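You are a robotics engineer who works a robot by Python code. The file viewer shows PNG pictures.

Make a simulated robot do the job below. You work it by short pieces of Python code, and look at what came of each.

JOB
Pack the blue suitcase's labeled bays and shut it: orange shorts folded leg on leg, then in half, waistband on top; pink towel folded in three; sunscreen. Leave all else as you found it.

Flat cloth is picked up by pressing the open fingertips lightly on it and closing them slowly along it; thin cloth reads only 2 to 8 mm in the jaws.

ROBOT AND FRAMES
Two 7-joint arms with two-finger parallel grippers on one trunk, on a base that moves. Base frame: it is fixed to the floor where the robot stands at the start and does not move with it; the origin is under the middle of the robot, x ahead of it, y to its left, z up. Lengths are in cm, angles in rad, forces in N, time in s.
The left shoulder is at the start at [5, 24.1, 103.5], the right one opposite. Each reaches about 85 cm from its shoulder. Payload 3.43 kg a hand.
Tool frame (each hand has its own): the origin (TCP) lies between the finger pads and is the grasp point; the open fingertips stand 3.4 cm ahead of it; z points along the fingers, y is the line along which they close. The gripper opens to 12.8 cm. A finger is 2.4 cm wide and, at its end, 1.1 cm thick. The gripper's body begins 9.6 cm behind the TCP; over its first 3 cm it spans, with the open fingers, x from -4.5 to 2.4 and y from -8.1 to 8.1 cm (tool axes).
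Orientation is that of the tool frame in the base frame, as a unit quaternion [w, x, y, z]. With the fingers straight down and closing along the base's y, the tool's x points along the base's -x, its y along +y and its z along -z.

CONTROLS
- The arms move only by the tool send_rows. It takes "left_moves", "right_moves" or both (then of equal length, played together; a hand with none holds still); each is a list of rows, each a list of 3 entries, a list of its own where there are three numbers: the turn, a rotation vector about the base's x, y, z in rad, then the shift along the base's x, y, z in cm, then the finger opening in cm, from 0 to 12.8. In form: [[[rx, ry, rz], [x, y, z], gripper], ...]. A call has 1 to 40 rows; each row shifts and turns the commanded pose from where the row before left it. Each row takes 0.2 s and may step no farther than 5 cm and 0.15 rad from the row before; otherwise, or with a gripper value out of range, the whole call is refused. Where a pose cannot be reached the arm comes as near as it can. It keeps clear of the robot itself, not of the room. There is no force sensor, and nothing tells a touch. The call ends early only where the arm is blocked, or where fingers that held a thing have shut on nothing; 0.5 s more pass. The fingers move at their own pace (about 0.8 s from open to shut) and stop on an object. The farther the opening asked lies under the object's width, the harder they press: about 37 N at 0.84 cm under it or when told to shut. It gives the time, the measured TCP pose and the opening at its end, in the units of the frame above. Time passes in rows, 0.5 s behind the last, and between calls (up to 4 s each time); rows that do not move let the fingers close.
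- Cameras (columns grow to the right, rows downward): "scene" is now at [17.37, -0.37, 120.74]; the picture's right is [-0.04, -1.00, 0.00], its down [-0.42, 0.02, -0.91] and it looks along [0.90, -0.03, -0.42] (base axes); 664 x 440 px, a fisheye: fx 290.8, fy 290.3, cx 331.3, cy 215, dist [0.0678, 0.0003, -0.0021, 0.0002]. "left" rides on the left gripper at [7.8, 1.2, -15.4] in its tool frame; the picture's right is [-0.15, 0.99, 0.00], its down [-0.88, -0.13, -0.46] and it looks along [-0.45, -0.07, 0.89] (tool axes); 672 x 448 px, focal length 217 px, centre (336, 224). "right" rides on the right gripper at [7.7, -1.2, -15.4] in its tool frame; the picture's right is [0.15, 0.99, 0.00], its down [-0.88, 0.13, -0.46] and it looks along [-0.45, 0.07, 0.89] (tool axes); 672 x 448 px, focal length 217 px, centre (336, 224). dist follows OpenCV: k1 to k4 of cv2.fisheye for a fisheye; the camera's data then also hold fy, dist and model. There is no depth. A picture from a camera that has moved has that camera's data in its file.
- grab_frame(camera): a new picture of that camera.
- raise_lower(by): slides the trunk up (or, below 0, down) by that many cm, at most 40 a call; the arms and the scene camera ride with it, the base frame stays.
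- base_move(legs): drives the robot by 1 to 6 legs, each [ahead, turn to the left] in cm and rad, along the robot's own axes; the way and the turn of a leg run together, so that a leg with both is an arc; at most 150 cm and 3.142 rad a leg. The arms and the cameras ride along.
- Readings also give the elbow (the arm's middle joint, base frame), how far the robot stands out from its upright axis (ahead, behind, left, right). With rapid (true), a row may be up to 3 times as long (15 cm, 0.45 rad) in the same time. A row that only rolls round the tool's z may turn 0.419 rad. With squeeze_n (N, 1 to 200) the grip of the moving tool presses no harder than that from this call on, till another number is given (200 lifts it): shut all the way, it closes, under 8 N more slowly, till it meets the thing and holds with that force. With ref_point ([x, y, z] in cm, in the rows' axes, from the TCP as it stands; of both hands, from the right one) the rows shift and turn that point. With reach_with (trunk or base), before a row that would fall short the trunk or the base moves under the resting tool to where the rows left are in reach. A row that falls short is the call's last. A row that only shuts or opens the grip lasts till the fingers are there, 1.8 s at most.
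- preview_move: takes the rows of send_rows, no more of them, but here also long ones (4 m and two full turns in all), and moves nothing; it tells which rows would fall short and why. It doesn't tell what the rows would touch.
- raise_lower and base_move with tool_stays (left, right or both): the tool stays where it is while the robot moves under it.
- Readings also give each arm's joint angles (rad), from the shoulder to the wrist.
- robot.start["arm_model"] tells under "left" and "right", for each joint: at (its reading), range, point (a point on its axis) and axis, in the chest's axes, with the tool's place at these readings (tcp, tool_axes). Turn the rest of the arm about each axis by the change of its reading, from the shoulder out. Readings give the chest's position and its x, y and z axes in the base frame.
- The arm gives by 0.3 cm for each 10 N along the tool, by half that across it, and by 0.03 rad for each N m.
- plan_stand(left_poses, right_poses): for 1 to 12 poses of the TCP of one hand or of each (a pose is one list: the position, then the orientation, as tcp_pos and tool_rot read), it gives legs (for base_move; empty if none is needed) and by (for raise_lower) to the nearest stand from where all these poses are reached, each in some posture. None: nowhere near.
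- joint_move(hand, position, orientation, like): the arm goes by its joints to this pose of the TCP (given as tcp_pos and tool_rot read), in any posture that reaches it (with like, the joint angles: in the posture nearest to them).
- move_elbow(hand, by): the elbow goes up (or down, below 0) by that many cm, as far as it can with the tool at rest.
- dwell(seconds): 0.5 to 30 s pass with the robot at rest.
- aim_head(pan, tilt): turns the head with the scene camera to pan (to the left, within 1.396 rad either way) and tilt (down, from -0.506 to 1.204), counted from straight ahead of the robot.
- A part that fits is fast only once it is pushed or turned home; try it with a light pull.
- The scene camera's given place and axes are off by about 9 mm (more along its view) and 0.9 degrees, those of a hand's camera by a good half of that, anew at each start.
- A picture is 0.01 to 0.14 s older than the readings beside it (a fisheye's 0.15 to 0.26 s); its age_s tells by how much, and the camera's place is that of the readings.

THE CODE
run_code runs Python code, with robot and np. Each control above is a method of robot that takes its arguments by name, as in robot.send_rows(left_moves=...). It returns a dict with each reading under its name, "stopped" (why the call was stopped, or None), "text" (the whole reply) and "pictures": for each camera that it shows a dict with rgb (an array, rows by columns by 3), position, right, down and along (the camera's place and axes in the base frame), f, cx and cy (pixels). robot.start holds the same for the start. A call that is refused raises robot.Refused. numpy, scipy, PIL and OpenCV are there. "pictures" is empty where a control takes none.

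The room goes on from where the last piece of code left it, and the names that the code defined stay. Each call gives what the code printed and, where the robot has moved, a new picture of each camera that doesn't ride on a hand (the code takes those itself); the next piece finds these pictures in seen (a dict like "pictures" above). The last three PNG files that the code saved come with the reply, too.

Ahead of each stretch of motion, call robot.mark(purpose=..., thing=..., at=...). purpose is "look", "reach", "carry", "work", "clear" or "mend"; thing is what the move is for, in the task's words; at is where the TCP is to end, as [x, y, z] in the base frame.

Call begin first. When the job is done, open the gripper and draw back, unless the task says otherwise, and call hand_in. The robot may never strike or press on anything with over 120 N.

Request:
begin()

```text
The code runs in /workdir/runs/start0.
time: 0.0
left_tcp_pos: [52.22, 22.92, 100.39]
left_tool_rot: [0.001, -0.003, 1.0, 0.0]
left_width: 12.82
left_joint angles: [2.213, 0.562, -1.974, 1.272, -1.054, 1.698, -2.503]
left_elbow: [27.3, 39.1, 119.1]
right_tcp_pos: [34.39, -14.38, 102.78]
right_tool_rot: [0.001, 0.0, 1.0, 0.001]
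right_width: 12.82
right_joint angles: [2.342, 0.674, -1.702, 1.911, -0.887, 1.705, -1.897]
right_elbow: [23.4, -41.9, 121.0]
trunk travel left (down, up): [-20.6, 19.5]
robot x, y, heading: [-0.06, 0.35, 0.008]
stands out: [57.0, 28.0, 46.0, 48.0]
chest position: [-0.0, -0.0, 103.47]
chest axes: [[1.0, 0.0, 0.0], [0.0, 1.0, 0.0], [0.0, 0.0, 1.0]]
head pan, tilt: [-0.035, 0.438]
at 0 s; pictures: scene
```

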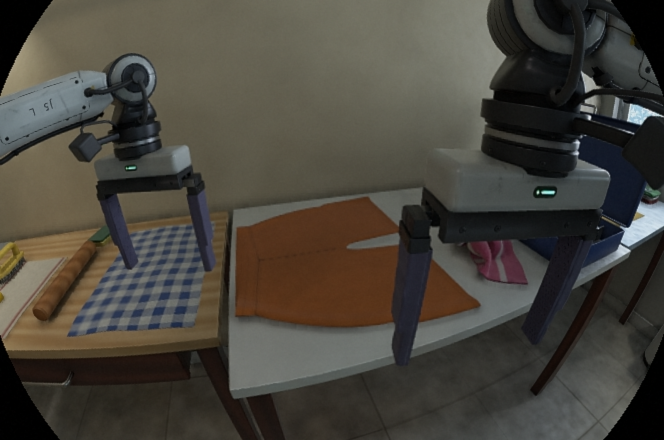

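```python
from PIL import Image
import numpy as np, cv2, json
print(robot.start.keys())
for k,v in robot.start.items():
    if k not in ('pictures',): print(k, v)
def save(p,name,scale=2):
    im=Image.fromarray(p['rgb'])
    im=im.resize((im.width*scale,im.height*scale),Image.LANCZOS); im.save(name)
P={}
for c in ['scene','left','right']:
    r=robot.grab_frame(camera=c)
    p=r['pictures'][c]; P[c]=p
    print({k:v for k,v in p.items() if k!='rgb'})
    save(p,c+'.png')
```

```text
dict_keys(['stopped', 'text', 'time', 'left_tcp_pos', 'left_tool_rot', 'left_width', 'left_joint angles', 'left_elbow', 'right_tcp_pos', 'right_tool_rot', 'right_width', 'right_joint angles', 'right_elbow', 'trunk travel left (down, up)', 'robot x, y, heading', 'stands out', 'chest position', 'chest axes', 'head pan, tilt', 'pictures', 'arm_model'])
stopped None
text time: 0.0
left_tcp_pos: [52.22, 22.92, 100.39]
left_tool_rot: [0.001, -0.003, 1.0, 0.0]
left_width: 12.82
left_joint angles: [2.213, 0.562, -1.974, 1.272, -1.054, 1.698, -2.503]
left_elbow: [27.3, 39.1, 119.1]
right_tcp_pos: [34.39, -14.38, 102.78]
right_tool_rot: [0.001, 0.0, 1.0, 0.001]
right_width: 12.82
right_joint angles: [2.342, 0.674, -1.702, 1.911, -0.887, 1.705, -1.897]
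right_elbow: [23.4, -41.9, 121.0]
trunk travel left (down, up): [-20.6, 19.5]
robot x, y, heading: [-0.06, 0.35, 0.008]
stands out: [57.0, 28.0, 46.0, 48.0]
chest position: [-0.0, -0.0, 103.47]
chest axes: [[1.0, 0.0, 0.0], [0.0, 1.0, 0.0], [0.0, 0.0, 1.0]]
head pan, tilt: [-0.035, 0.438]
time 0.0
left_tcp_pos [52.22, 22.92, 100.39]
left_tool_rot [0.001, -0.003, 1.0, 0.0]
left_width 12.82
left_joint angles [2.213, 0.562, -1.974, 1.272, -1.054, 1.698, -2.503]
left_elbow [27.3, 39.1, 119.1]
right_tcp_pos [34.39, -14.38, 102.78]
right_tool_rot [0.001, 0.0, 1.0, 0.001]
right_width 12.82
right_joint angles [2.342, 0.674, -1.702, 1.911, -0.887, 1.705, -1.897]
right_elbow [23.4, -41.9, 121.0]
trunk travel left (down, up) [-20.6, 19.5]
robot x, y, heading [-0.06, 0.35, 0.008]
stands out [57.0, 28.0, 46.0, 48.0]
chest position [-0.0, -0.0, 103.47]
chest axes [[1.0, 0.0, 0.0], [0.0, 1.0, 0.0], [0.0, 0.0, 1.0]]
head pan, tilt [-0.035, 0.438]
arm_model {'left': {'at': [2.21273, 0.56147, -1.97414, 1.27182, -1.05418, 1.69821, -2.50315], 'range': [[-1.15192, 2.96706], [-0.40143, 2.56563], [-2.56563, 2.56563], [0.03491, 2.51327], [-2.86234, 2.86234], [-2.00713, 2.00713], [-3.00197, 3.00197]], 'point': [[5.0, 17.67, 0.0], [5.0, 24.11, 0.0], [11.3, 29.07, 4.71], [27.27, 39.06, 15.67], [35.87, 34.9, 17.89], [52.17, 22.93, 20.53], [52.18, 22.92, 15.03]], 'axis': [[0.0, -1.0, 0.0], [-0.5988, 0.0, 0.8009], [-0.6779, -0.5324, -0.5069], [0.3834, 0.3323, -0.8618], [-0.7991, 0.5871, -0.1291], [0.592, 0.8059, 0.0009], [-0.0022, 0.0004, 1.0]], 'slides': [False, False, False, False, False, False, False], 'tcp': [52.22, 22.92, -3.07], 'tool_axes': [[-1.0, -0.0049, -0.0022], [-0.0049, 1.0, -0.0005], [0.0022, -0.0004, -1.0]]}, 'right': {'at': [2.34223, 0.67422, -1.7017, 1.91114, -0.88715, 1.70588, -1.89665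], 'range': [[-1.15192, 2.96706], [-0.40143, 2.56563], [-2.56563, 2.56563], [0.03491, 2.51327], [-2.86234, 2.86234], [-2.00713, 2.00713], [-3.00197, 3.00197]], 'point': [[5.0, -17.68, 0.0], [5.0, -24.12, 0.0], [10.21, -29.92, 5.06], [23.43, -41.92, 17.56], [27.89, -33.57, 20.12], [34.36, -14.42, 22.91], [34.37, -14.41, 17.41]], 'axis': [[0.0, -1.0, 0.0], [0.6971, 0.0, -0.717], [0.5601, -0.6243, 0.5446], [-0.6327, 0.102, 0.7677], [0.3171, 0.9385, 0.1367], [-0.9473, 0.3202, -0.0006], [0.0012, 0.0017, -1.0]], 'slides': [False, False, False, False, False, False, False], 'tcp': [34.39, -14.38, -0.69], 'tool_axes': [[-1.0, 0.0002, -0.0012], [0.0002, 1.0, 0.0017], [0.0012, 0.0017, -1.0]]}}
{'position': array([ 17.37,  -0.37, 120.74]), 'right': array([-0.0357, -0.9994,  0.    ]), 'down': array([-0.4245,  0.0152, -0.9053]), 'along': array([ 0.9047, -0.0323, -0.4248]), 'f': 290.8, 'cx': 331.3, 'cy': 215.0, 'fy': 290.3, 'dist': array([ 0.0678,  0.0003, -0.0021,  0.0002]), 'model': 'fisheye', 'age_s': 0.159}
{'position': array([ 44.4 ,  24.11, 115.75]), 'right': array([1.436e-01, 9.896e-01, 7.000e-04]), 'down': array([ 0.8801, -0.128 ,  0.4572]), 'along': array([ 0.4525, -0.0651, -0.8893]), 'f': 217.0, 'cx': 336.0, 'cy': 224.0, 'age_s': 0.041}
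{'position': array([ 26.6 , -15.53, 118.11]), 'right': array([-0.1443,  0.9895,  0.0024]), 'down': array([0.8804, 0.1273, 0.4568]), 'along': array([ 0.4517,  0.068 , -0.8896]), 'f': 217.0, 'cx': 336.0, 'cy': 224.0, 'age_s': 0.03}
at 0 s; pictures: scene.png, left.png, right.png
```

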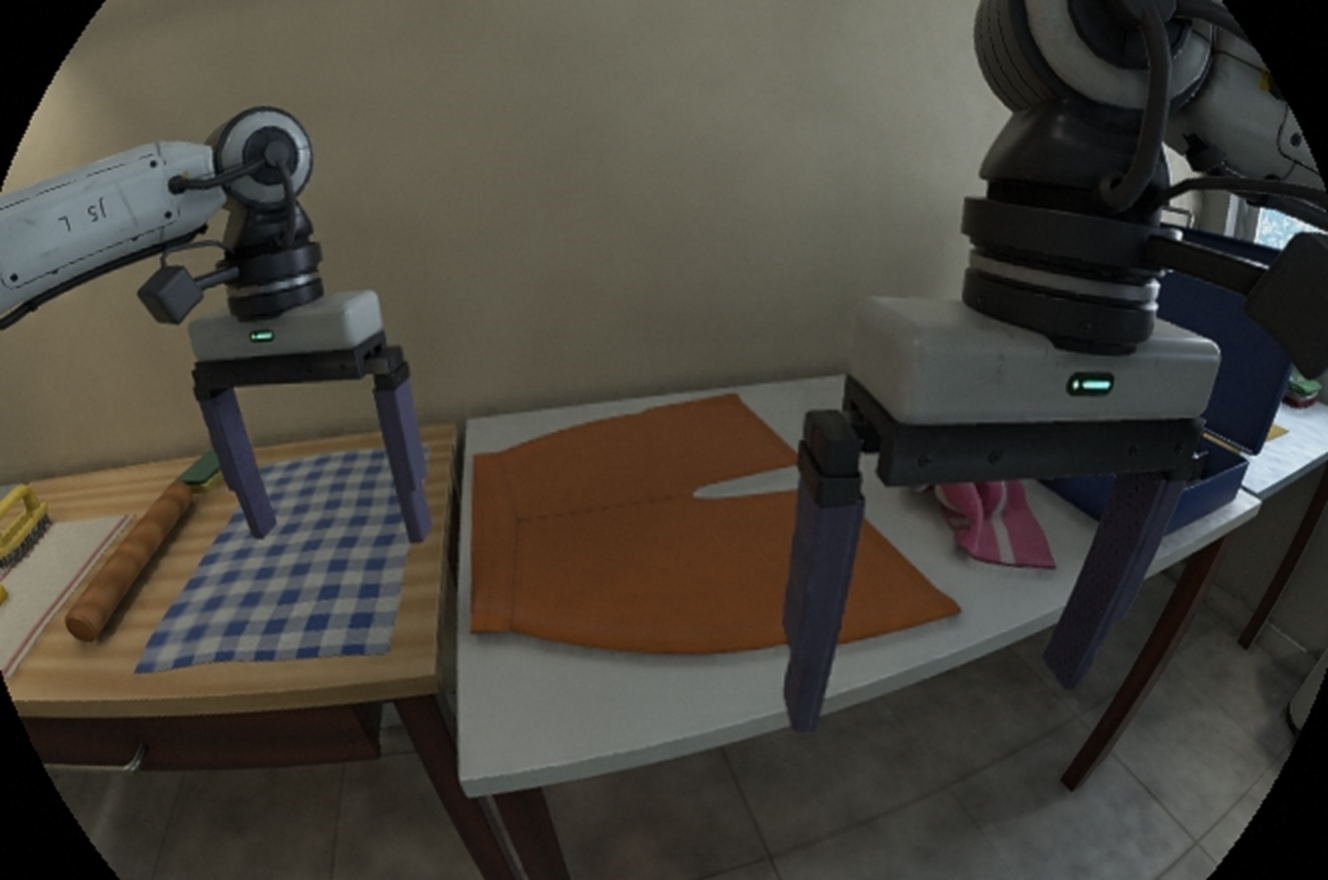

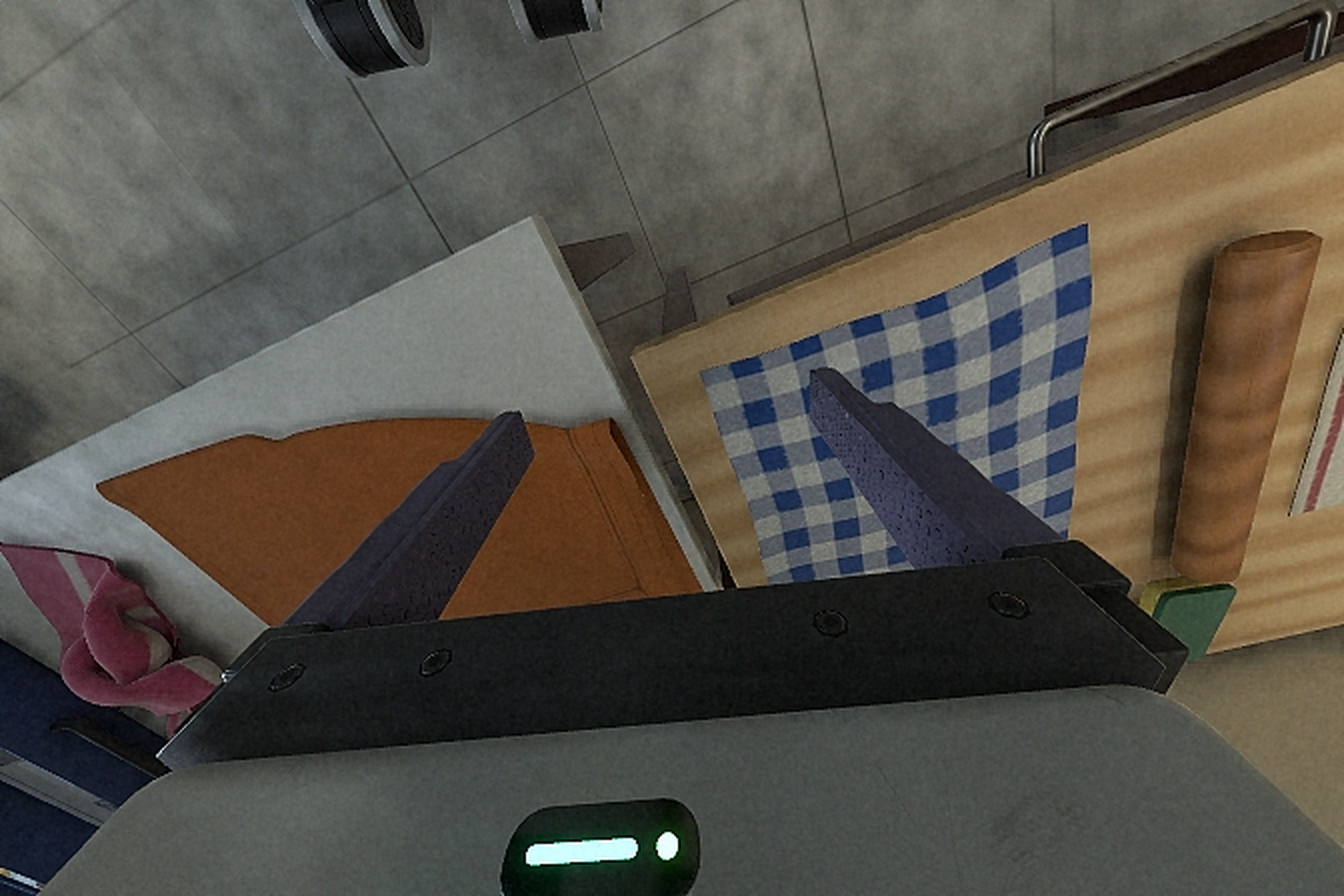

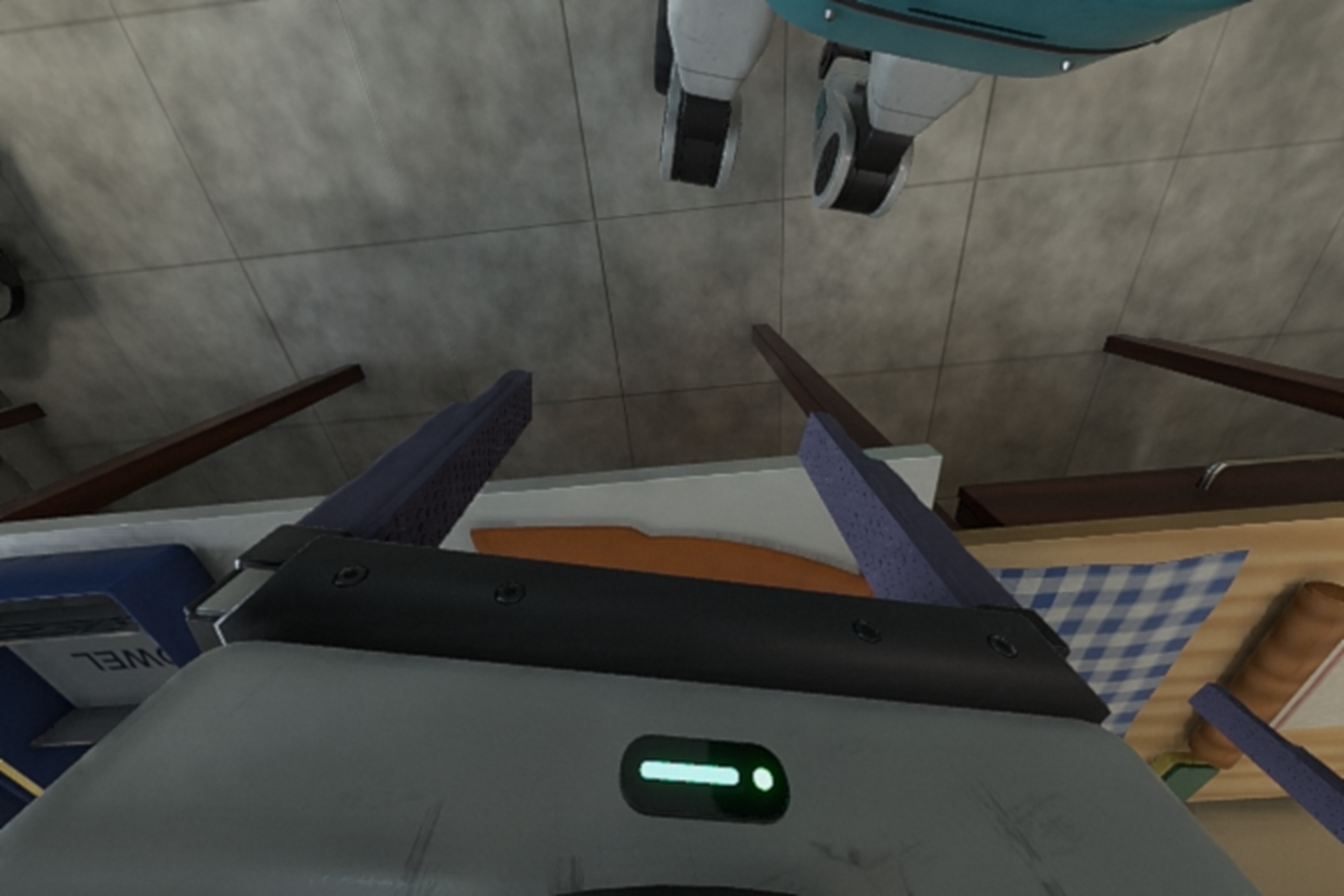

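```python
from scipy.spatial.transform import Rotation as Rot
def ray(p,u,v):
    if p.get('model')=='fisheye':
        K=np.array([[p['f'],0,p['cx']],[0,p['fy'],p['cy']],[0,0,1.]])
        xd=(u-p['cx'])/p['f']; yd=(v-p['cy'])/p['fy']; td=np.hypot(xd,yd); k=p['dist']; t=td
        for _ in range(20):
            f=t*(1+k[0]*t**2+k[1]*t**4+k[2]*t**6+k[3]*t**8)-td
            df=1+3*k[0]*t**2+5*k[1]*t**4+7*k[2]*t**6+9*k[3]*t**8
            t-=f/df
        s=np.sin(t)/max(td,1e-9); d=np.array([xd*s,yd*s,np.cos(t)])
    else:
        d=np.array([(u-p['cx'])/p['f'],(v-p['cy'])/p['f'],1.])
    w=d[0]*np.array(p['right'])+d[1]*np.array(p['down'])+d[2]*np.array(p['along'])
    return np.array(p['position'],float), w/np.linalg.norm(w)
def onz(p,u,v,z):
    o,d=ray(p,u,v); return o+d*(z-o[2])/d[2]
def proj(p,X):
    X=np.asarray(X,float)-np.array(p['position'])
    x=X@np.array(p['right']); y=X@np.array(p['down']); z=X@np.array(p['along'])
    if p.get('model')=='fisheye':
        r=np.hypot(x,y); t=np.arctan2(r,z); k=p['dist']
        td=t*(1+k[0]*t**2+k[1]*t**4+k[2]*t**6+k[3]*t**8)
        r=np.maximum(r,1e-9)
        return np.stack([p['cx']+p['f']*td*x/r,p['cy']+p['fy']*td*y/r],-1)
    zz=np.where(z>1e-3,z,np.nan)
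    return np.stack([p['cx']+p['f']*x/zz,p['cy']+p['f']*y/zz],-1)
def tri(obs):
    A=np.zeros((3,3)); b=np.zeros(3); R=[]
    for p,u,v in obs:
        o,d=ray(p,u,v); M=np.eye(3)-np.outer(d,d); A+=M; b+=M@o; R.append((o,M))
    X=np.linalg.solve(A,b)
    return X.round(2),[round(float(np.linalg.norm(M@(X-o))),2) for o,M in R]
S0,L0,R0=P['scene'],P['left'],P['right']
print('table corner',tri([(S0,464/2,781/2),(L0,532/2,217/2),(R0,941/2,457/2)]))
print('shorts hem corner',tri([(S0,961/2,609/2),(L0,97/2,487/2),(R0,471/2,531/2)]))
print('waist corner',tri([(S0,472/2,630/2),(L0,611/2,419/2)]))
print('cloth corner',tri([(S0,136/2,672/2),(L0,1088/2,224/2),(R0,1248/2,550/2)]))
print('towel corner',tri([(S0,1055/2,567/2),(L0,1/2,543/2)]))
```

```text
table corner (array([42.47, 14.13, 79.66]), [0.69, 0.11, 0.72])
shorts hem corner (array([ 58.24, -32.74,  80.79]), [0.47, 0.22, 0.33])
waist corner (array([58.6 , 16.76, 80.12]), [0.32, 0.32])
cloth corner (array([49.19, 54.63, 79.04]), [0.68, 0.53, 0.72])
towel corner (array([ 63.63, -49.67,  79.82]), [0.0, 0.0])
at 0 s; pictures: none, as the robot has not moved
```

```python
def ortho(p,z,x0,x1,y0,y1,s=8,grid=10,name=None,frame=None):
    # image: up = +x, left = +y  (frame: optional (origin xy, angle) for table frame)
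    xs=np.arange(x1,x0,-1/s); ys=np.arange(y1,y0,-1/s)
    XX,YY=np.meshgrid(xs,ys,indexing='ij')
    if frame is not None:
        o,a=frame; c,sn=np.cos(a),np.sin(a)
        XW=o[0]+c*XX-sn*YY; YW=o[1]+sn*XX+c*YY
    else: XW,YW=XX,YY
    uv=proj(p,np.stack([XW,YW,np.full_like(XX,z)],-1)).astype(np.float32)
    uv=np.nan_to_num(uv,nan=-10)
    im=cv2.remap(np.ascontiguousarray(p['rgb']),uv[...,0],uv[...,1],cv2.INTER_CUBIC)
    if grid:
        ov=im.copy()
        for x in np.arange(np.ceil(x0/grid)*grid,x1,grid):
            r=int(round((x1-x)*s)); cv2.line(ov,(0,r),(im.shape[1],r),(0,255,255),1)
        for y in np.arange(np.ceil(y0/grid)*grid,y1,grid):
            c=int(round((y1-y)*s)); cv2.line(ov,(c,0),(c,im.shape[0]),(0,255,255),1)
        im=cv2.addWeighted(ov,0.3,im,0.7,0)
        for x in np.arange(np.ceil(x0/grid)*grid,x1,grid):
            r=int(round((x1-x)*s)); cv2.putText(im,'%g'%x,(2,r-2),0,0.45,(255,255,0),1)
        for y in np.arange(np.ceil(y0/grid)*grid,y1,grid):
            c=int(round((y1-y)*s)); cv2.putText(im,'%g'%y,(c+2,12),0,0.45,(255,255,0),1)
    if name: Image.fromarray(im).save(name)
    return im
ortho(S0,80,30,150,-130,50,s=7,name='o1.png')
ortho(L0,80,30,150,-130,50,s=7,name='o2.png');
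```

```text
at 0 s; pictures: o1.png, o2.png
```

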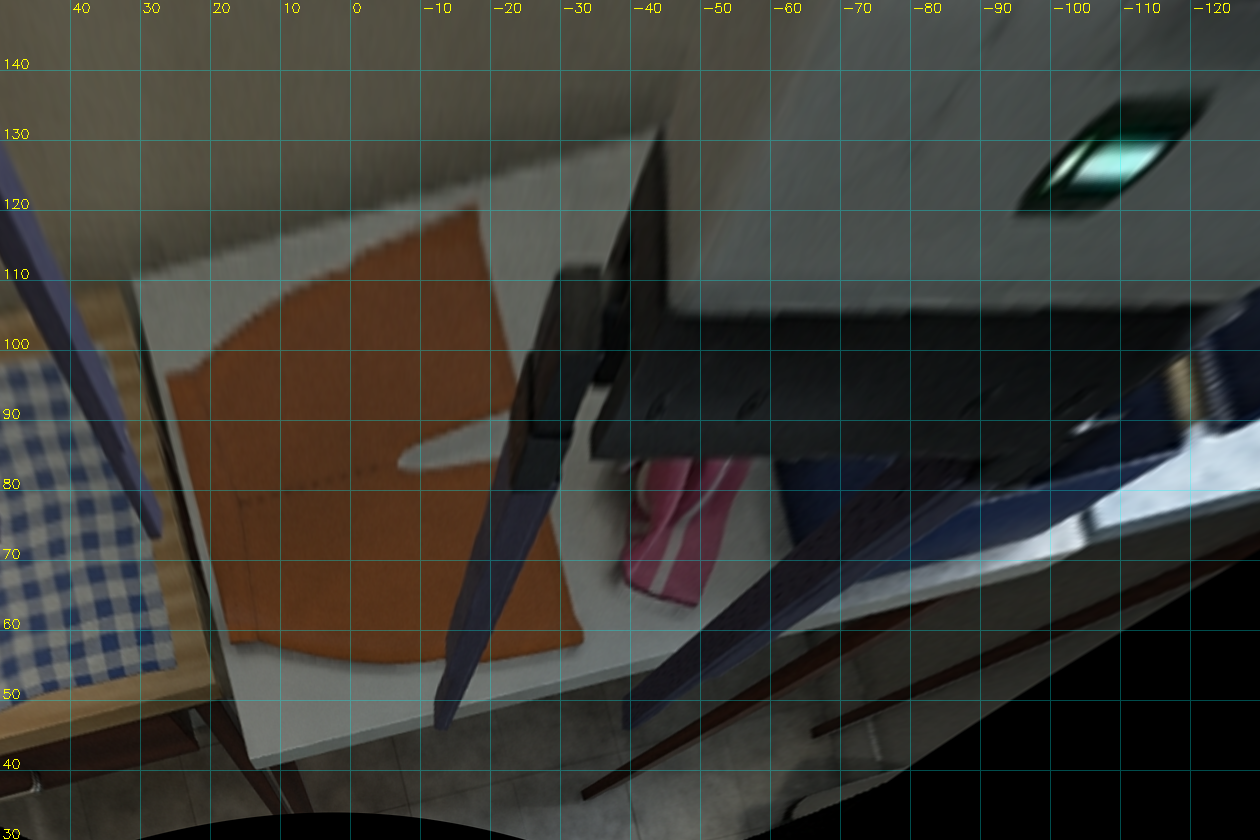

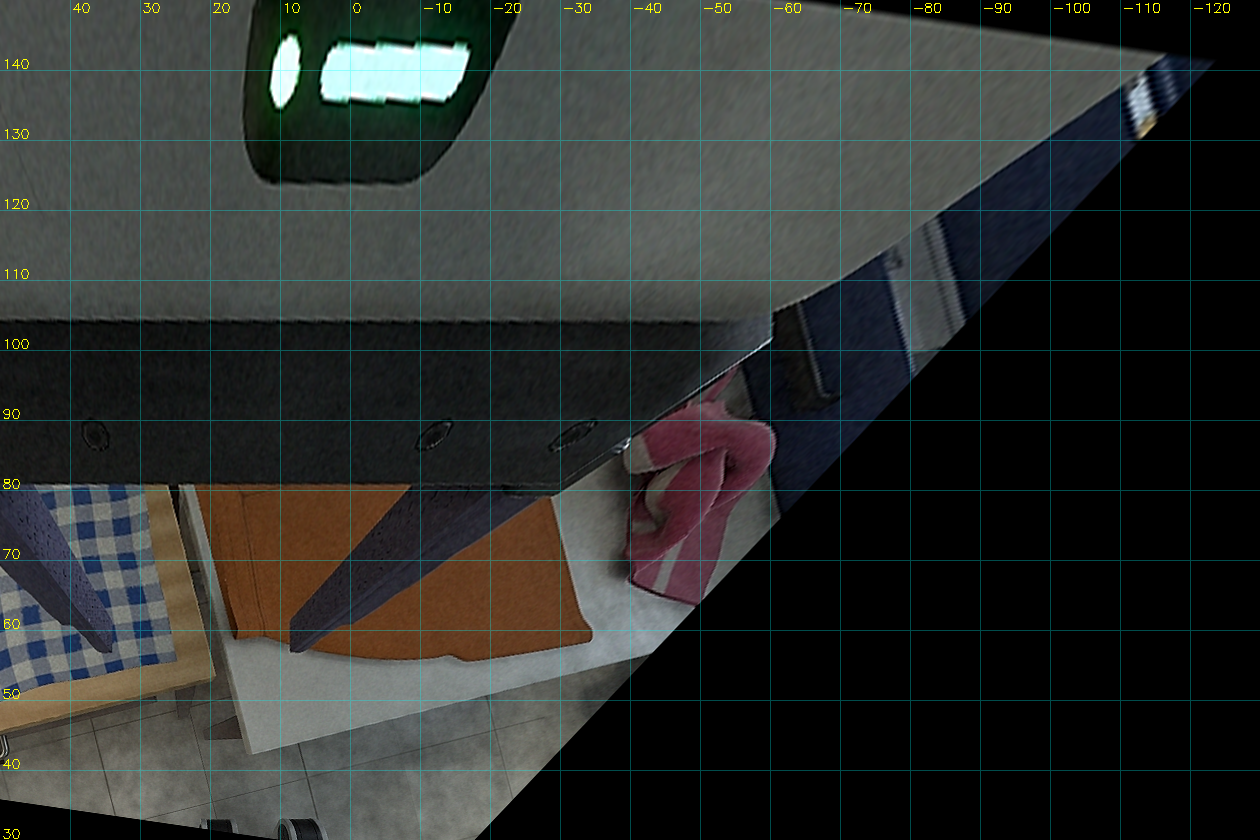

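```python
print('knee/wheel R',tri([(L0,372/2,55/2),(R0,696/2,165/2)]))
print('knee/wheel L',tri([(L0,562/2,30/2),(R0,855/2,195/2)]))
print('leg foot near-left',onz(R0,760/2,326/2,0), 'near-right',onz(R0,360/2,372/2,0),onz(S0,1070/2,788/2,0))
for z in (60,70,80,90): print(z,onz(R0,1040/2,76/2,z))
a=onz(R0,941/2,457/2,80); b=onz(R0,0,535/2,80); print(a,b,np.arctan2(b[0]-a[0],a[1]-b[1]))
a=onz(L0,532/2,217/2,80); b=onz(L0,0,481/2,80); print(a,b,np.arctan2(b[0]-a[0],a[1]-b[1]))
a=onz(S0,464/2,781/2,80); b=onz(S0,1258/2,502/2,80); print(a,b,np.arctan2(b[0]-a[0],a[1]-b[1]))
for n,(u,v) in dict(wn=(472,630),wf=(473,454),hf=(737,394),hn=(961,609),crotch=(694,495),tfar=(467,420),wc=(473,524)).items():
    print(n,onz(S0,u/2,v/2,80.3).round(1))
help(robot.plan_stand)
print([m for m in dir(robot) if not m.startswith('_')])
```

```text
knee/wheel R (array([ 18.14, -12.98,  39.22]), [0.22, 0.22])
knee/wheel L (array([18.51, 12.94, 37.45]), [0.5, 0.5])
leg foot near-left [46.90811976 11.49844153  0.        ] near-right [ 75.39288531 -96.47000253   0.        ] [ 7.24059138e+01 -9.83382475e+01  1.42108547e-14]
60 [ 7.27928922 20.71907655 60.        ]
70 [10.6041405  14.48106648 70.        ]
80 [13.92899178  8.2430564  80.        ]
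90 [17.25384306  2.00504632 90.        ]
[43.10452657 14.13544756 80.        ] [ 67.08062132 -83.91258874  80.        ] 0.23982776946794923
[42.43517566 14.13180936 80.        ] [ 56.81241918 -43.0394711   80.        ] 0.24636799131266335
[41.47602854 13.95504687 80.        ] [  71.68304405 -103.57388494   80.        ] 0.25157257171423536
wn [58.1 16.8 80.3]
wf [95.8 26.1 80.3]
hf [119.1 -18.1  80.3]
hn [ 58.1 -33.1  80.3]
crotch [83.  -6.9 80.3]
tfar [108.9  30.7  80.3]
wc [76.7 21.2 80.3]
Help on function call in module __main__:

call(**given)

['Refused', 'start']
at 0 s; pictures: none, as the robot has not moved
```

```python
from scipy.optimize import least_squares
TO=np.array([42.4,14.1]); TA=0.245
def Rz(a): return Rot.from_rotvec([0,0,a]).as_matrix()
def T2B(X):
    X=np.asarray(X,float); return Rz(TA)@X+np.array([TO[0],TO[1],0])
def B2T(X):
    X=np.asarray(X,float); return Rz(-TA)@(X-np.array([TO[0],TO[1],0]))
AM=robot.start['arm_model']
def fk(h,q,full=False):
    m=AM[h]; R=np.eye(3); t=np.zeros(3); pts=[]
    for i in range(7):
        a=np.array(m['axis'][i]); a=a/np.linalg.norm(a); p=np.array(m['point'][i])
        pts.append(R@p+t)
        Ri=Rot.from_rotvec(a*(q[i]-m['at'][i])).as_matrix()
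        t=R@(p-Ri@p)+t; R=R@Ri
    X=R@np.array(m['tcp'])+t; Rt=R@np.array(m['tool_axes']).T
    return (X,Rt,pts) if full else (X,Rt)
def ik(h,X,Rt,q0=None,w=0.05):
    m=AM[h]; lo,hi=np.array(m['range']).T
    q0=np.clip(np.array(m['at'] if q0 is None else q0),lo+1e-3,hi-1e-3)
    def f(q):
        x,r=fk(h,q); return np.r_[x-X,30*Rot.from_matrix(r@Rt.T).as_rotvec(),w*(q-q0)]
    s=least_squares(f,q0,bounds=(lo,hi),max_nfev=60)
    e=f(s.x); return s.x,np.linalg.norm(e[:3]),np.linalg.norm(e[3:6])/30
RD=np.array([[-1,0,0],[0,1,0],[0,0,-1.]])  # fingers down, camera on robot side
def toolR_T(yaw=0,tilt=0,roll=0,side=0):
    # table-frame orientation: tilt>0 => fingers point along heading 'yaw'; roll about own z (pi => camera on far side); side: lean about heading axis
    return Rz(yaw)@Rot.from_rotvec([side,0,0]).as_matrix()@Rot.from_rotvec([0,-tilt,0]).as_matrix()@RD@Rz(roll)
def inchest(stand,XT,RT):
    sx,sy,sa,sz=stand
    return Rz(-sa)@(np.array(XT)-np.array([sx,sy,sz])), Rz(-sa)@RT
for stand in [(-19,-28,0,100),(-20,-30,0.15,100),(-20,-34,0.15,100)]:
  print(stand)
  for roll in (0,np.pi):
    for h,tip,tilt in [('left',(52.5,-4,80.5),0.55),('left',(17.5,-4,81.5),0.4),('right',(64,-47,80.5),0.75),('right',(6,-47,81.5),0.3)]:
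        RT=toolR_T(0,tilt,roll); X=np.array(tip)-3.4*RT[:,2]
        x,r=inchest(stand,X,RT)
        q0=np.array(AM[h]['at']); 
        if roll: q0[6]+=np.pi
        q,e,er=ik(h,x,r,q0); print('  ',round(roll,1),h,tip,q.round(2),round(e,2),round(er,3))
```

```text
(-19, -28, 0, 100)
   0 left (52.5, -4, 80.5) [ 1.91  0.53 -2.08  1.21 -1.53  0.94 -2.43] 0.0 0.0
   0 left (17.5, -4, 81.5) [ 2.    1.21 -1.71  2.51 -1.65  1.5  -1.83] 0.46 0.012
   0 right (64, -47, 80.5) [ 1.7   0.15 -2.05  0.55 -1.44  0.76 -2.65] 0.0 0.0
   0 right (6, -47, 81.5) [ 1.48  0.74 -0.99  2.51 -1.35  2.01 -1.38] 4.91 0.123
   3.1 left (52.5, -4, 80.5) [ 1.91  0.53 -2.08  1.21 -1.53  0.93  0.71] 0.0 0.0
   3.1 left (17.5, -4, 81.5) [ 2.    1.21 -1.71  2.51 -1.65  1.5   1.31] 0.46 0.012
   3.1 right (64, -47, 80.5) [ 1.7   0.15 -2.05  0.55 -1.44  0.76  0.5 ] 0.0 0.0
   3.1 right (6, -47, 81.5) [ 1.48  0.74 -0.99  2.51 -1.35  2.01  1.76] 4.92 0.123
(-20, -30, 0.15, 100)
   0 left (52.5, -4, 80.5) [ 1.82  0.25 -2.03  0.85 -1.36  0.93 -2.68] 0.0 0.0
   0 left (17.5, -4, 81.5) [ 2.18  1.02 -1.97  2.38 -1.64  1.29 -1.94] 0.0 0.0
   0 right (64, -47, 80.5) [ 1.78  0.4  -2.1   0.84 -1.61  0.75 -2.4 ] 0.0 0.0
   0 right (6, -47, 81.5) [ 1.57  0.75 -1.03  2.51 -1.27  2.01 -1.2 ] 6.01 0.146
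   3.1 left (52.5, -4, 80.5) [ 1.82  0.25 -2.03  0.85 -1.36  0.93  0.46] 0.0 0.0
   3.1 left (17.5, -4, 81.5) [ 2.18  1.02 -1.97  2.38 -1.64  1.29  1.2 ] 0.0 0.0
   3.1 right (64, -47, 80.5) [ 1.78  0.4  -2.1   0.84 -1.61  0.75  0.74] 0.0 0.0
   3.1 right (6, -47, 81.5) [ 1.57  0.75 -1.03  2.51 -1.27  2.01  1.94] 6.01 0.146
(-20, -34, 0.15, 100)
   0 left (52.5, -4, 80.5) [ 1.81  0.32 -2.02  0.83 -1.34  0.93 -2.78] 0.0 0.0
   0 left (17.5, -4, 81.5) [ 2.2   1.17 -2.    2.36 -1.64  1.3  -2.11] 0.0 0.0
   0 right (64, -47, 80.5) [ 1.75  0.32 -2.07  0.78 -1.64  0.79 -2.36] 0.0 0.0
   0 right (6, -47, 81.5) [ 1.59  0.53 -1.12  2.51 -1.32  2.01 -0.99] 4.51 0.112
   3.1 left (52.5, -4, 80.5) [ 1.81  0.32 -2.02  0.83 -1.34  0.93  0.36] 0.0 0.0
   3.1 left (17.5, -4, 81.5) [ 2.2   1.17 -2.    2.36 -1.64  1.3   1.04] 0.0 0.0
   3.1 right (64, -47, 80.5) [ 1.77  0.31 -2.11  0.78 -1.6   0.77  0.78] 0.0 0.0
   3.1 right (6, -47, 81.5) [ 1.59  0.53 -1.12  2.51 -1.32  2.01  2.15] 4.51 0.112
at 0 s; pictures: none, as the robot has not moved
```

```python
def margin(h,q):
    lo,hi=np.array(AM[h]['range']).T; return np.min(np.minimum(q-lo,hi-q))
for stand in [(-20,-30,0.1,103.5),(-20,-30,0.1,107),(-20,-27,0.1,107),(-21,-27,0.1,110),(-22,-27,0.1,107)]:
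  print(stand)
  for h,tip,tilt in [('left',(52.5,-4,80.5),0.65),('left',(17.5,-4,81.5),0.4),('right',(64,-47,80.5),0.8),('right',(6,-47,81.5),0.0),('right',(6,-47,81.5),0.2),('right',(6,-47,81.5),0.4)]:
        RT=toolR_T(0,tilt,np.pi); X=np.array(tip)-3.4*RT[:,2]
        x,r=inchest(stand,X,RT)
        q0=np.array(AM[h]['at']); q0[6]+=np.pi
        q,e,er=ik(h,x,r,q0); print('  ',h,tip,tilt,q.round(2),round(e,2),round(er,3),round(margin(h,q),2))
```

```text
(-20, -30, 0.1, 103.5)
   left (52.5, -4, 80.5) 0.65 [ 1.81  0.42 -2.08  1.13 -1.62  0.76  0.74] 0.0 0.0 0.48
   left (17.5, -4, 81.5) 0.4 [ 2.1   1.11 -2.02  2.44 -1.78  1.28  1.26] 0.0 0.0 0.07
   right (64, -47, 80.5) 0.8 [ 1.65  0.35 -1.97  0.8  -1.81  0.7   0.81] 0.0 0.0 0.59
   right (6, -47, 81.5) 0.0 [ 1.17  0.84 -0.89  2.51 -1.39  2.01  1.73] 1.48 0.037 0.0
   right (6, -47, 81.5) 0.2 [ 1.31  0.77 -1.02  2.51 -1.47  2.01  1.8 ] 4.54 0.117 0.0
   right (6, -47, 81.5) 0.4 [ 1.49  0.61 -1.22  2.51 -1.55  2.01  1.98] 7.38 0.192 0.0
(-20, -30, 0.1, 107)
   left (52.5, -4, 80.5) 0.65 [ 1.74  0.41 -2.1   1.12 -1.67  0.71  0.78] 0.0 0.0 0.47
   left (17.5, -4, 81.5) 0.4 [ 1.99  1.1  -2.05  2.45 -1.93  1.24  1.31] 0.0 0.0 0.06
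   right (64, -47, 80.5) 0.8 [ 1.64  0.3  -2.15  0.76 -1.71  0.59  0.86] 0.0 0.0 0.41
   right (6, -47, 81.5) 0.0 [ 1.01  0.84 -0.9   2.51 -1.57  2.01  1.66] 1.8 0.047 0.0
   right (6, -47, 81.5) 0.2 [ 1.14  0.77 -1.06  2.51 -1.68  2.01  1.74] 4.87 0.128 0.0
   right (6, -47, 81.5) 0.4 [ 1.33  0.59 -1.34  2.51 -1.8   2.01  1.96] 7.67 0.2 0.0
(-20, -27, 0.1, 107)
   left (52.5, -4, 80.5) 0.65 [ 1.74  0.35 -2.1   1.12 -1.7   0.73  0.85] 0.0 0.0 0.47
   left (17.5, -4, 81.5) 0.4 [ 1.95  0.98 -2.01  2.45 -1.93  1.26  1.43] 0.0 0.0 0.06
   right (64, -47, 80.5) 0.8 [ 1.64  0.37 -2.14  0.79 -1.7   0.57  0.81] 0.0 0.0 0.42
   right (6, -47, 81.5) 0.0 [ 0.9   0.96 -0.77  2.51 -1.55  2.01  1.52] 2.28 0.059 0.0
   right (6, -47, 81.5) 0.2 [ 0.99  0.92 -0.87  2.51 -1.66  2.01  1.54] 5.52 0.145 0.0
   right (6, -47, 81.5) 0.4 [ 1.16  0.82 -1.11  2.51 -1.8   2.01  1.68] 8.67 0.226 0.0
(-21, -27, 0.1, 110)
   left (52.5, -4, 80.5) 0.65 [ 1.68  0.31 -2.12  1.02 -1.68  0.67  0.82] 0.0 0.0 0.45
   left (17.5, -4, 81.5) 0.4 [ 1.85  0.95 -2.03  2.4  -2.04  1.23  1.45] 0.0 0.0 0.11
   right (64, -47, 80.5) 0.8 [ 1.55  0.3  -2.14  0.62 -1.6   0.52  0.69] 0.0 0.0 0.42
   right (6, -47, 81.5) 0.0 [ 0.85  1.03 -0.88  2.51 -1.7   1.89  1.45] 1.66 0.044 0.0
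   right (6, -47, 81.5) 0.2 [ 0.76  0.91 -0.8   2.51 -1.89  2.01  1.44] 4.94 0.128 0.0
   right (6, -47, 81.5) 0.4 [ 0.88  0.83 -1.05  2.51 -2.1   2.01  1.54] 8.14 0.202 0.0
(-22, -27, 0.1, 107)
   left (52.5, -4, 80.5) 0.65 [ 1.72  0.29 -2.11  0.97 -1.59  0.71  0.73] 0.0 0.0 0.45
   left (17.5, -4, 81.5) 0.4 [ 1.95  0.95 -2.01  2.38 -1.91  1.23  1.39] 0.0 0.0 0.14
   right (64, -47, 80.5) 0.8 [ 1.58  0.27 -2.1   0.54 -1.51  0.57  0.57] 0.0 0.0 0.46
   right (6, -47, 81.5) 0.0 [ 1.09  1.07 -0.98  2.51 -1.55  1.85  1.48] 1.06 0.028 0.0
   right (6, -47, 81.5) 0.2 [ 0.94  0.94 -0.82  2.51 -1.71  2.01  1.49] 4.33 0.113 0.0
   right (6, -47, 81.5) 0.4 [ 1.06  0.87 -0.99  2.51 -1.86  2.01  1.57] 7.54 0.196 0.0
at 0 s; pictures: none, as the robot has not moved
```

```python
st=T2B([-20,-30,0])
robot.mark(purpose="reach",thing="orange shorts",at=T2B([52,-4,100]).round(1).tolist())
r=robot.base_move(legs=[[0,-0.82]])
print(r['text'])
def grab(c): return robot.grab_frame(camera=c)['pictures'][c]
S1=grab('scene'); L1=grab('left'); R1=grab('right')
def crop(p,box,name,scale=4,gain=1.0):
    im=np.clip(p['rgb'].astype(float)*gain,0,255).astype(np.uint8)
    im=Image.fromarray(im).crop(box); im=im.resize((im.width*scale,im.height*scale),Image.LANCZOS); im.save(name)
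save(S1,'scene.png'); save(L1,'left.png')
```

```text
time: 2.6
left_tcp_pos: [52.65, -21.92, 100.37]
left_tool_rot: [0.001, 0.392, 0.92, 0.0]
left_width: 12.82
left_joint angles: [2.213, 0.564, -1.974, 1.274, -1.056, 1.698, -2.503]
left_elbow: [47.1, 7.3, 119.1]
right_tcp_pos: [13.36, -34.79, 102.76]
right_tool_rot: [0.001, 0.394, 0.919, 0.0]
right_width: 12.82
right_joint angles: [2.34, 0.674, -1.7, 1.911, -0.888, 1.707, -1.895]
right_elbow: [-14.1, -45.9, 121.0]
trunk travel left (down, up): [-20.6, 19.5]
robot x, y, heading: [0.23, -0.16, -0.813]
stands out: [57.0, 28.0, 46.0, 48.0]
chest position: [0.01, 0.01, 103.47]
chest axes: [[0.69, -0.7238, 0.0], [0.7238, 0.69, -0.0002], [0.0001, 0.0001, 1.0]]
head pan, tilt: [-0.035, 0.438]
at 3 s; pictures: scene, scene.png, left.png
```

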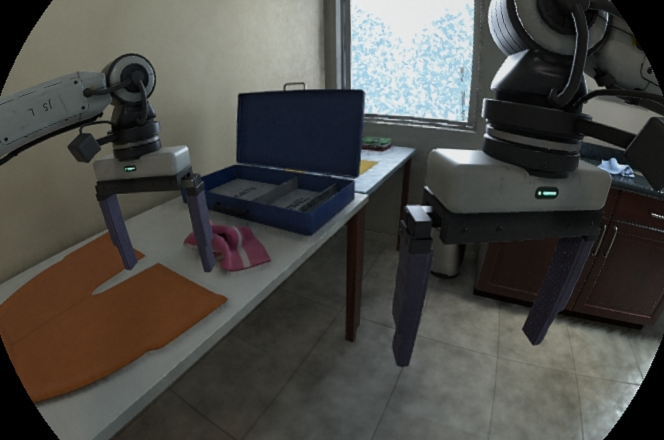

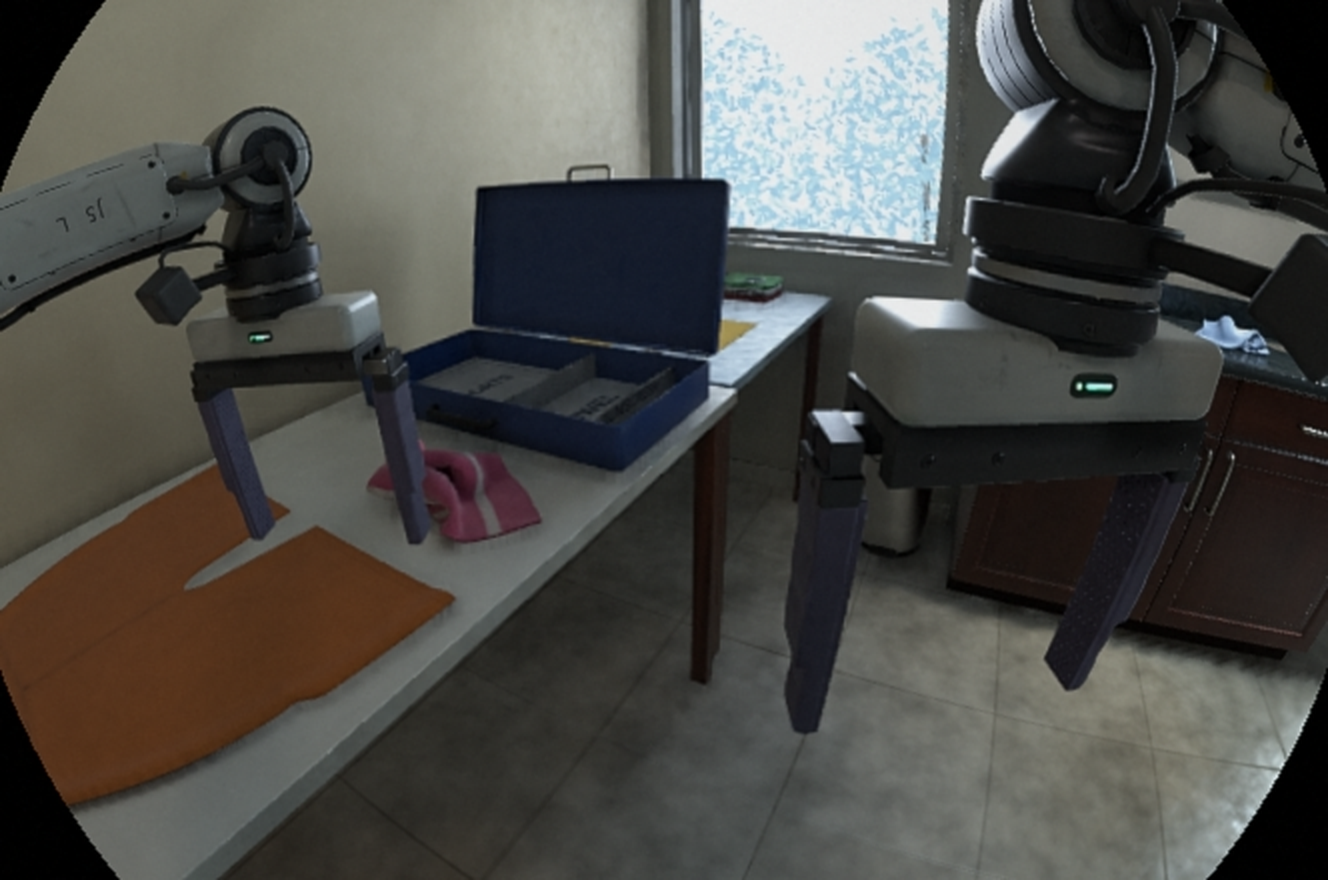

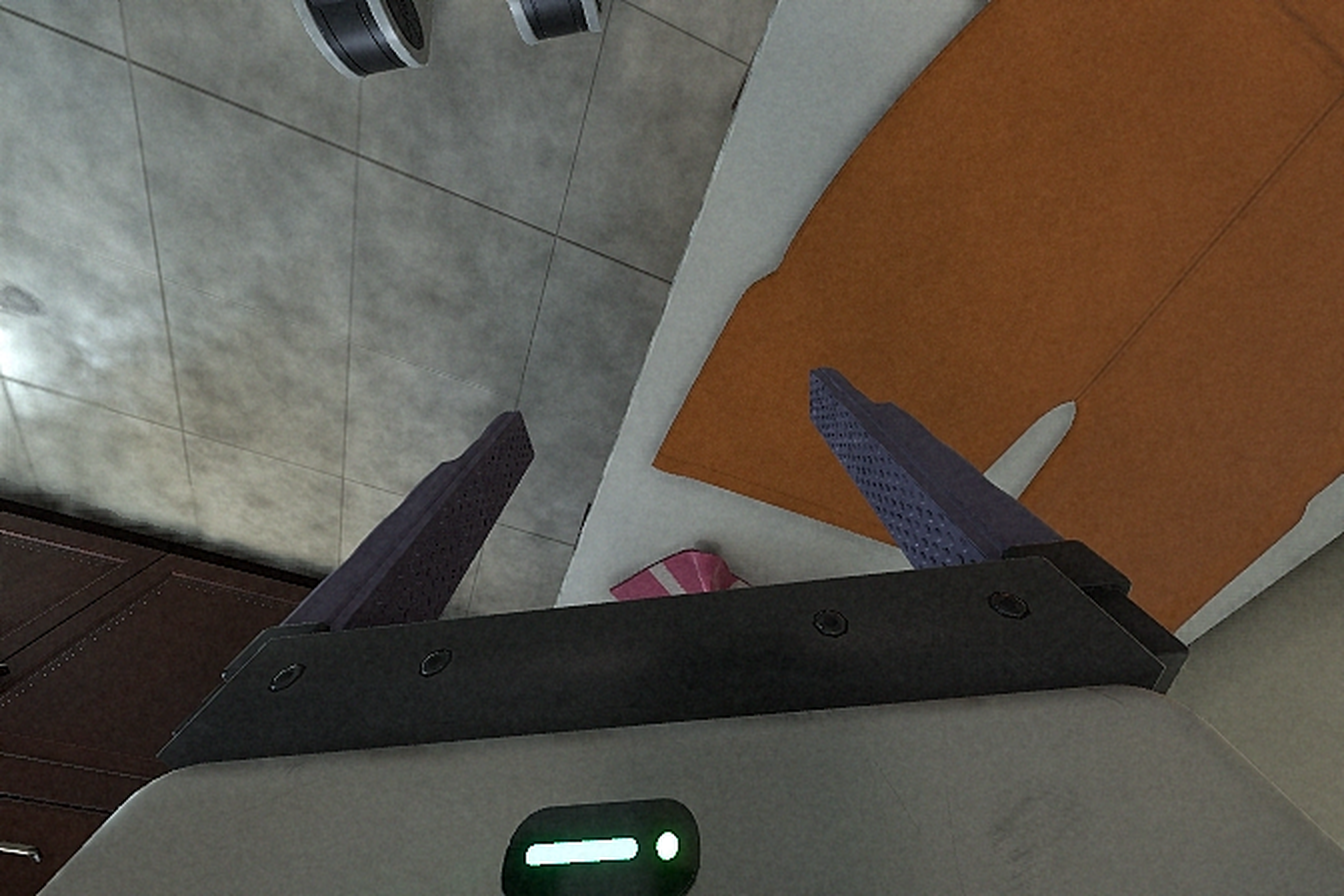

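```python
r=robot.base_move(legs=[[20,0]])
print(r['robot x, y, heading'],r['chest position'],r['stopped'])
S2=grab('scene'); L2=grab('left'); R2=grab('right')
crop(S2,(150,60,450,300),'scene.png',4,1.5); crop(S1,(150,60,450,300),'s1.png',4,1.5); save(L2,'left.png')
```

```text
[13.17, -14.13, -0.804] [13.59, -14.24, 103.47] None
at 4 s; pictures: scene, scene.png, s1.png, left.png
```

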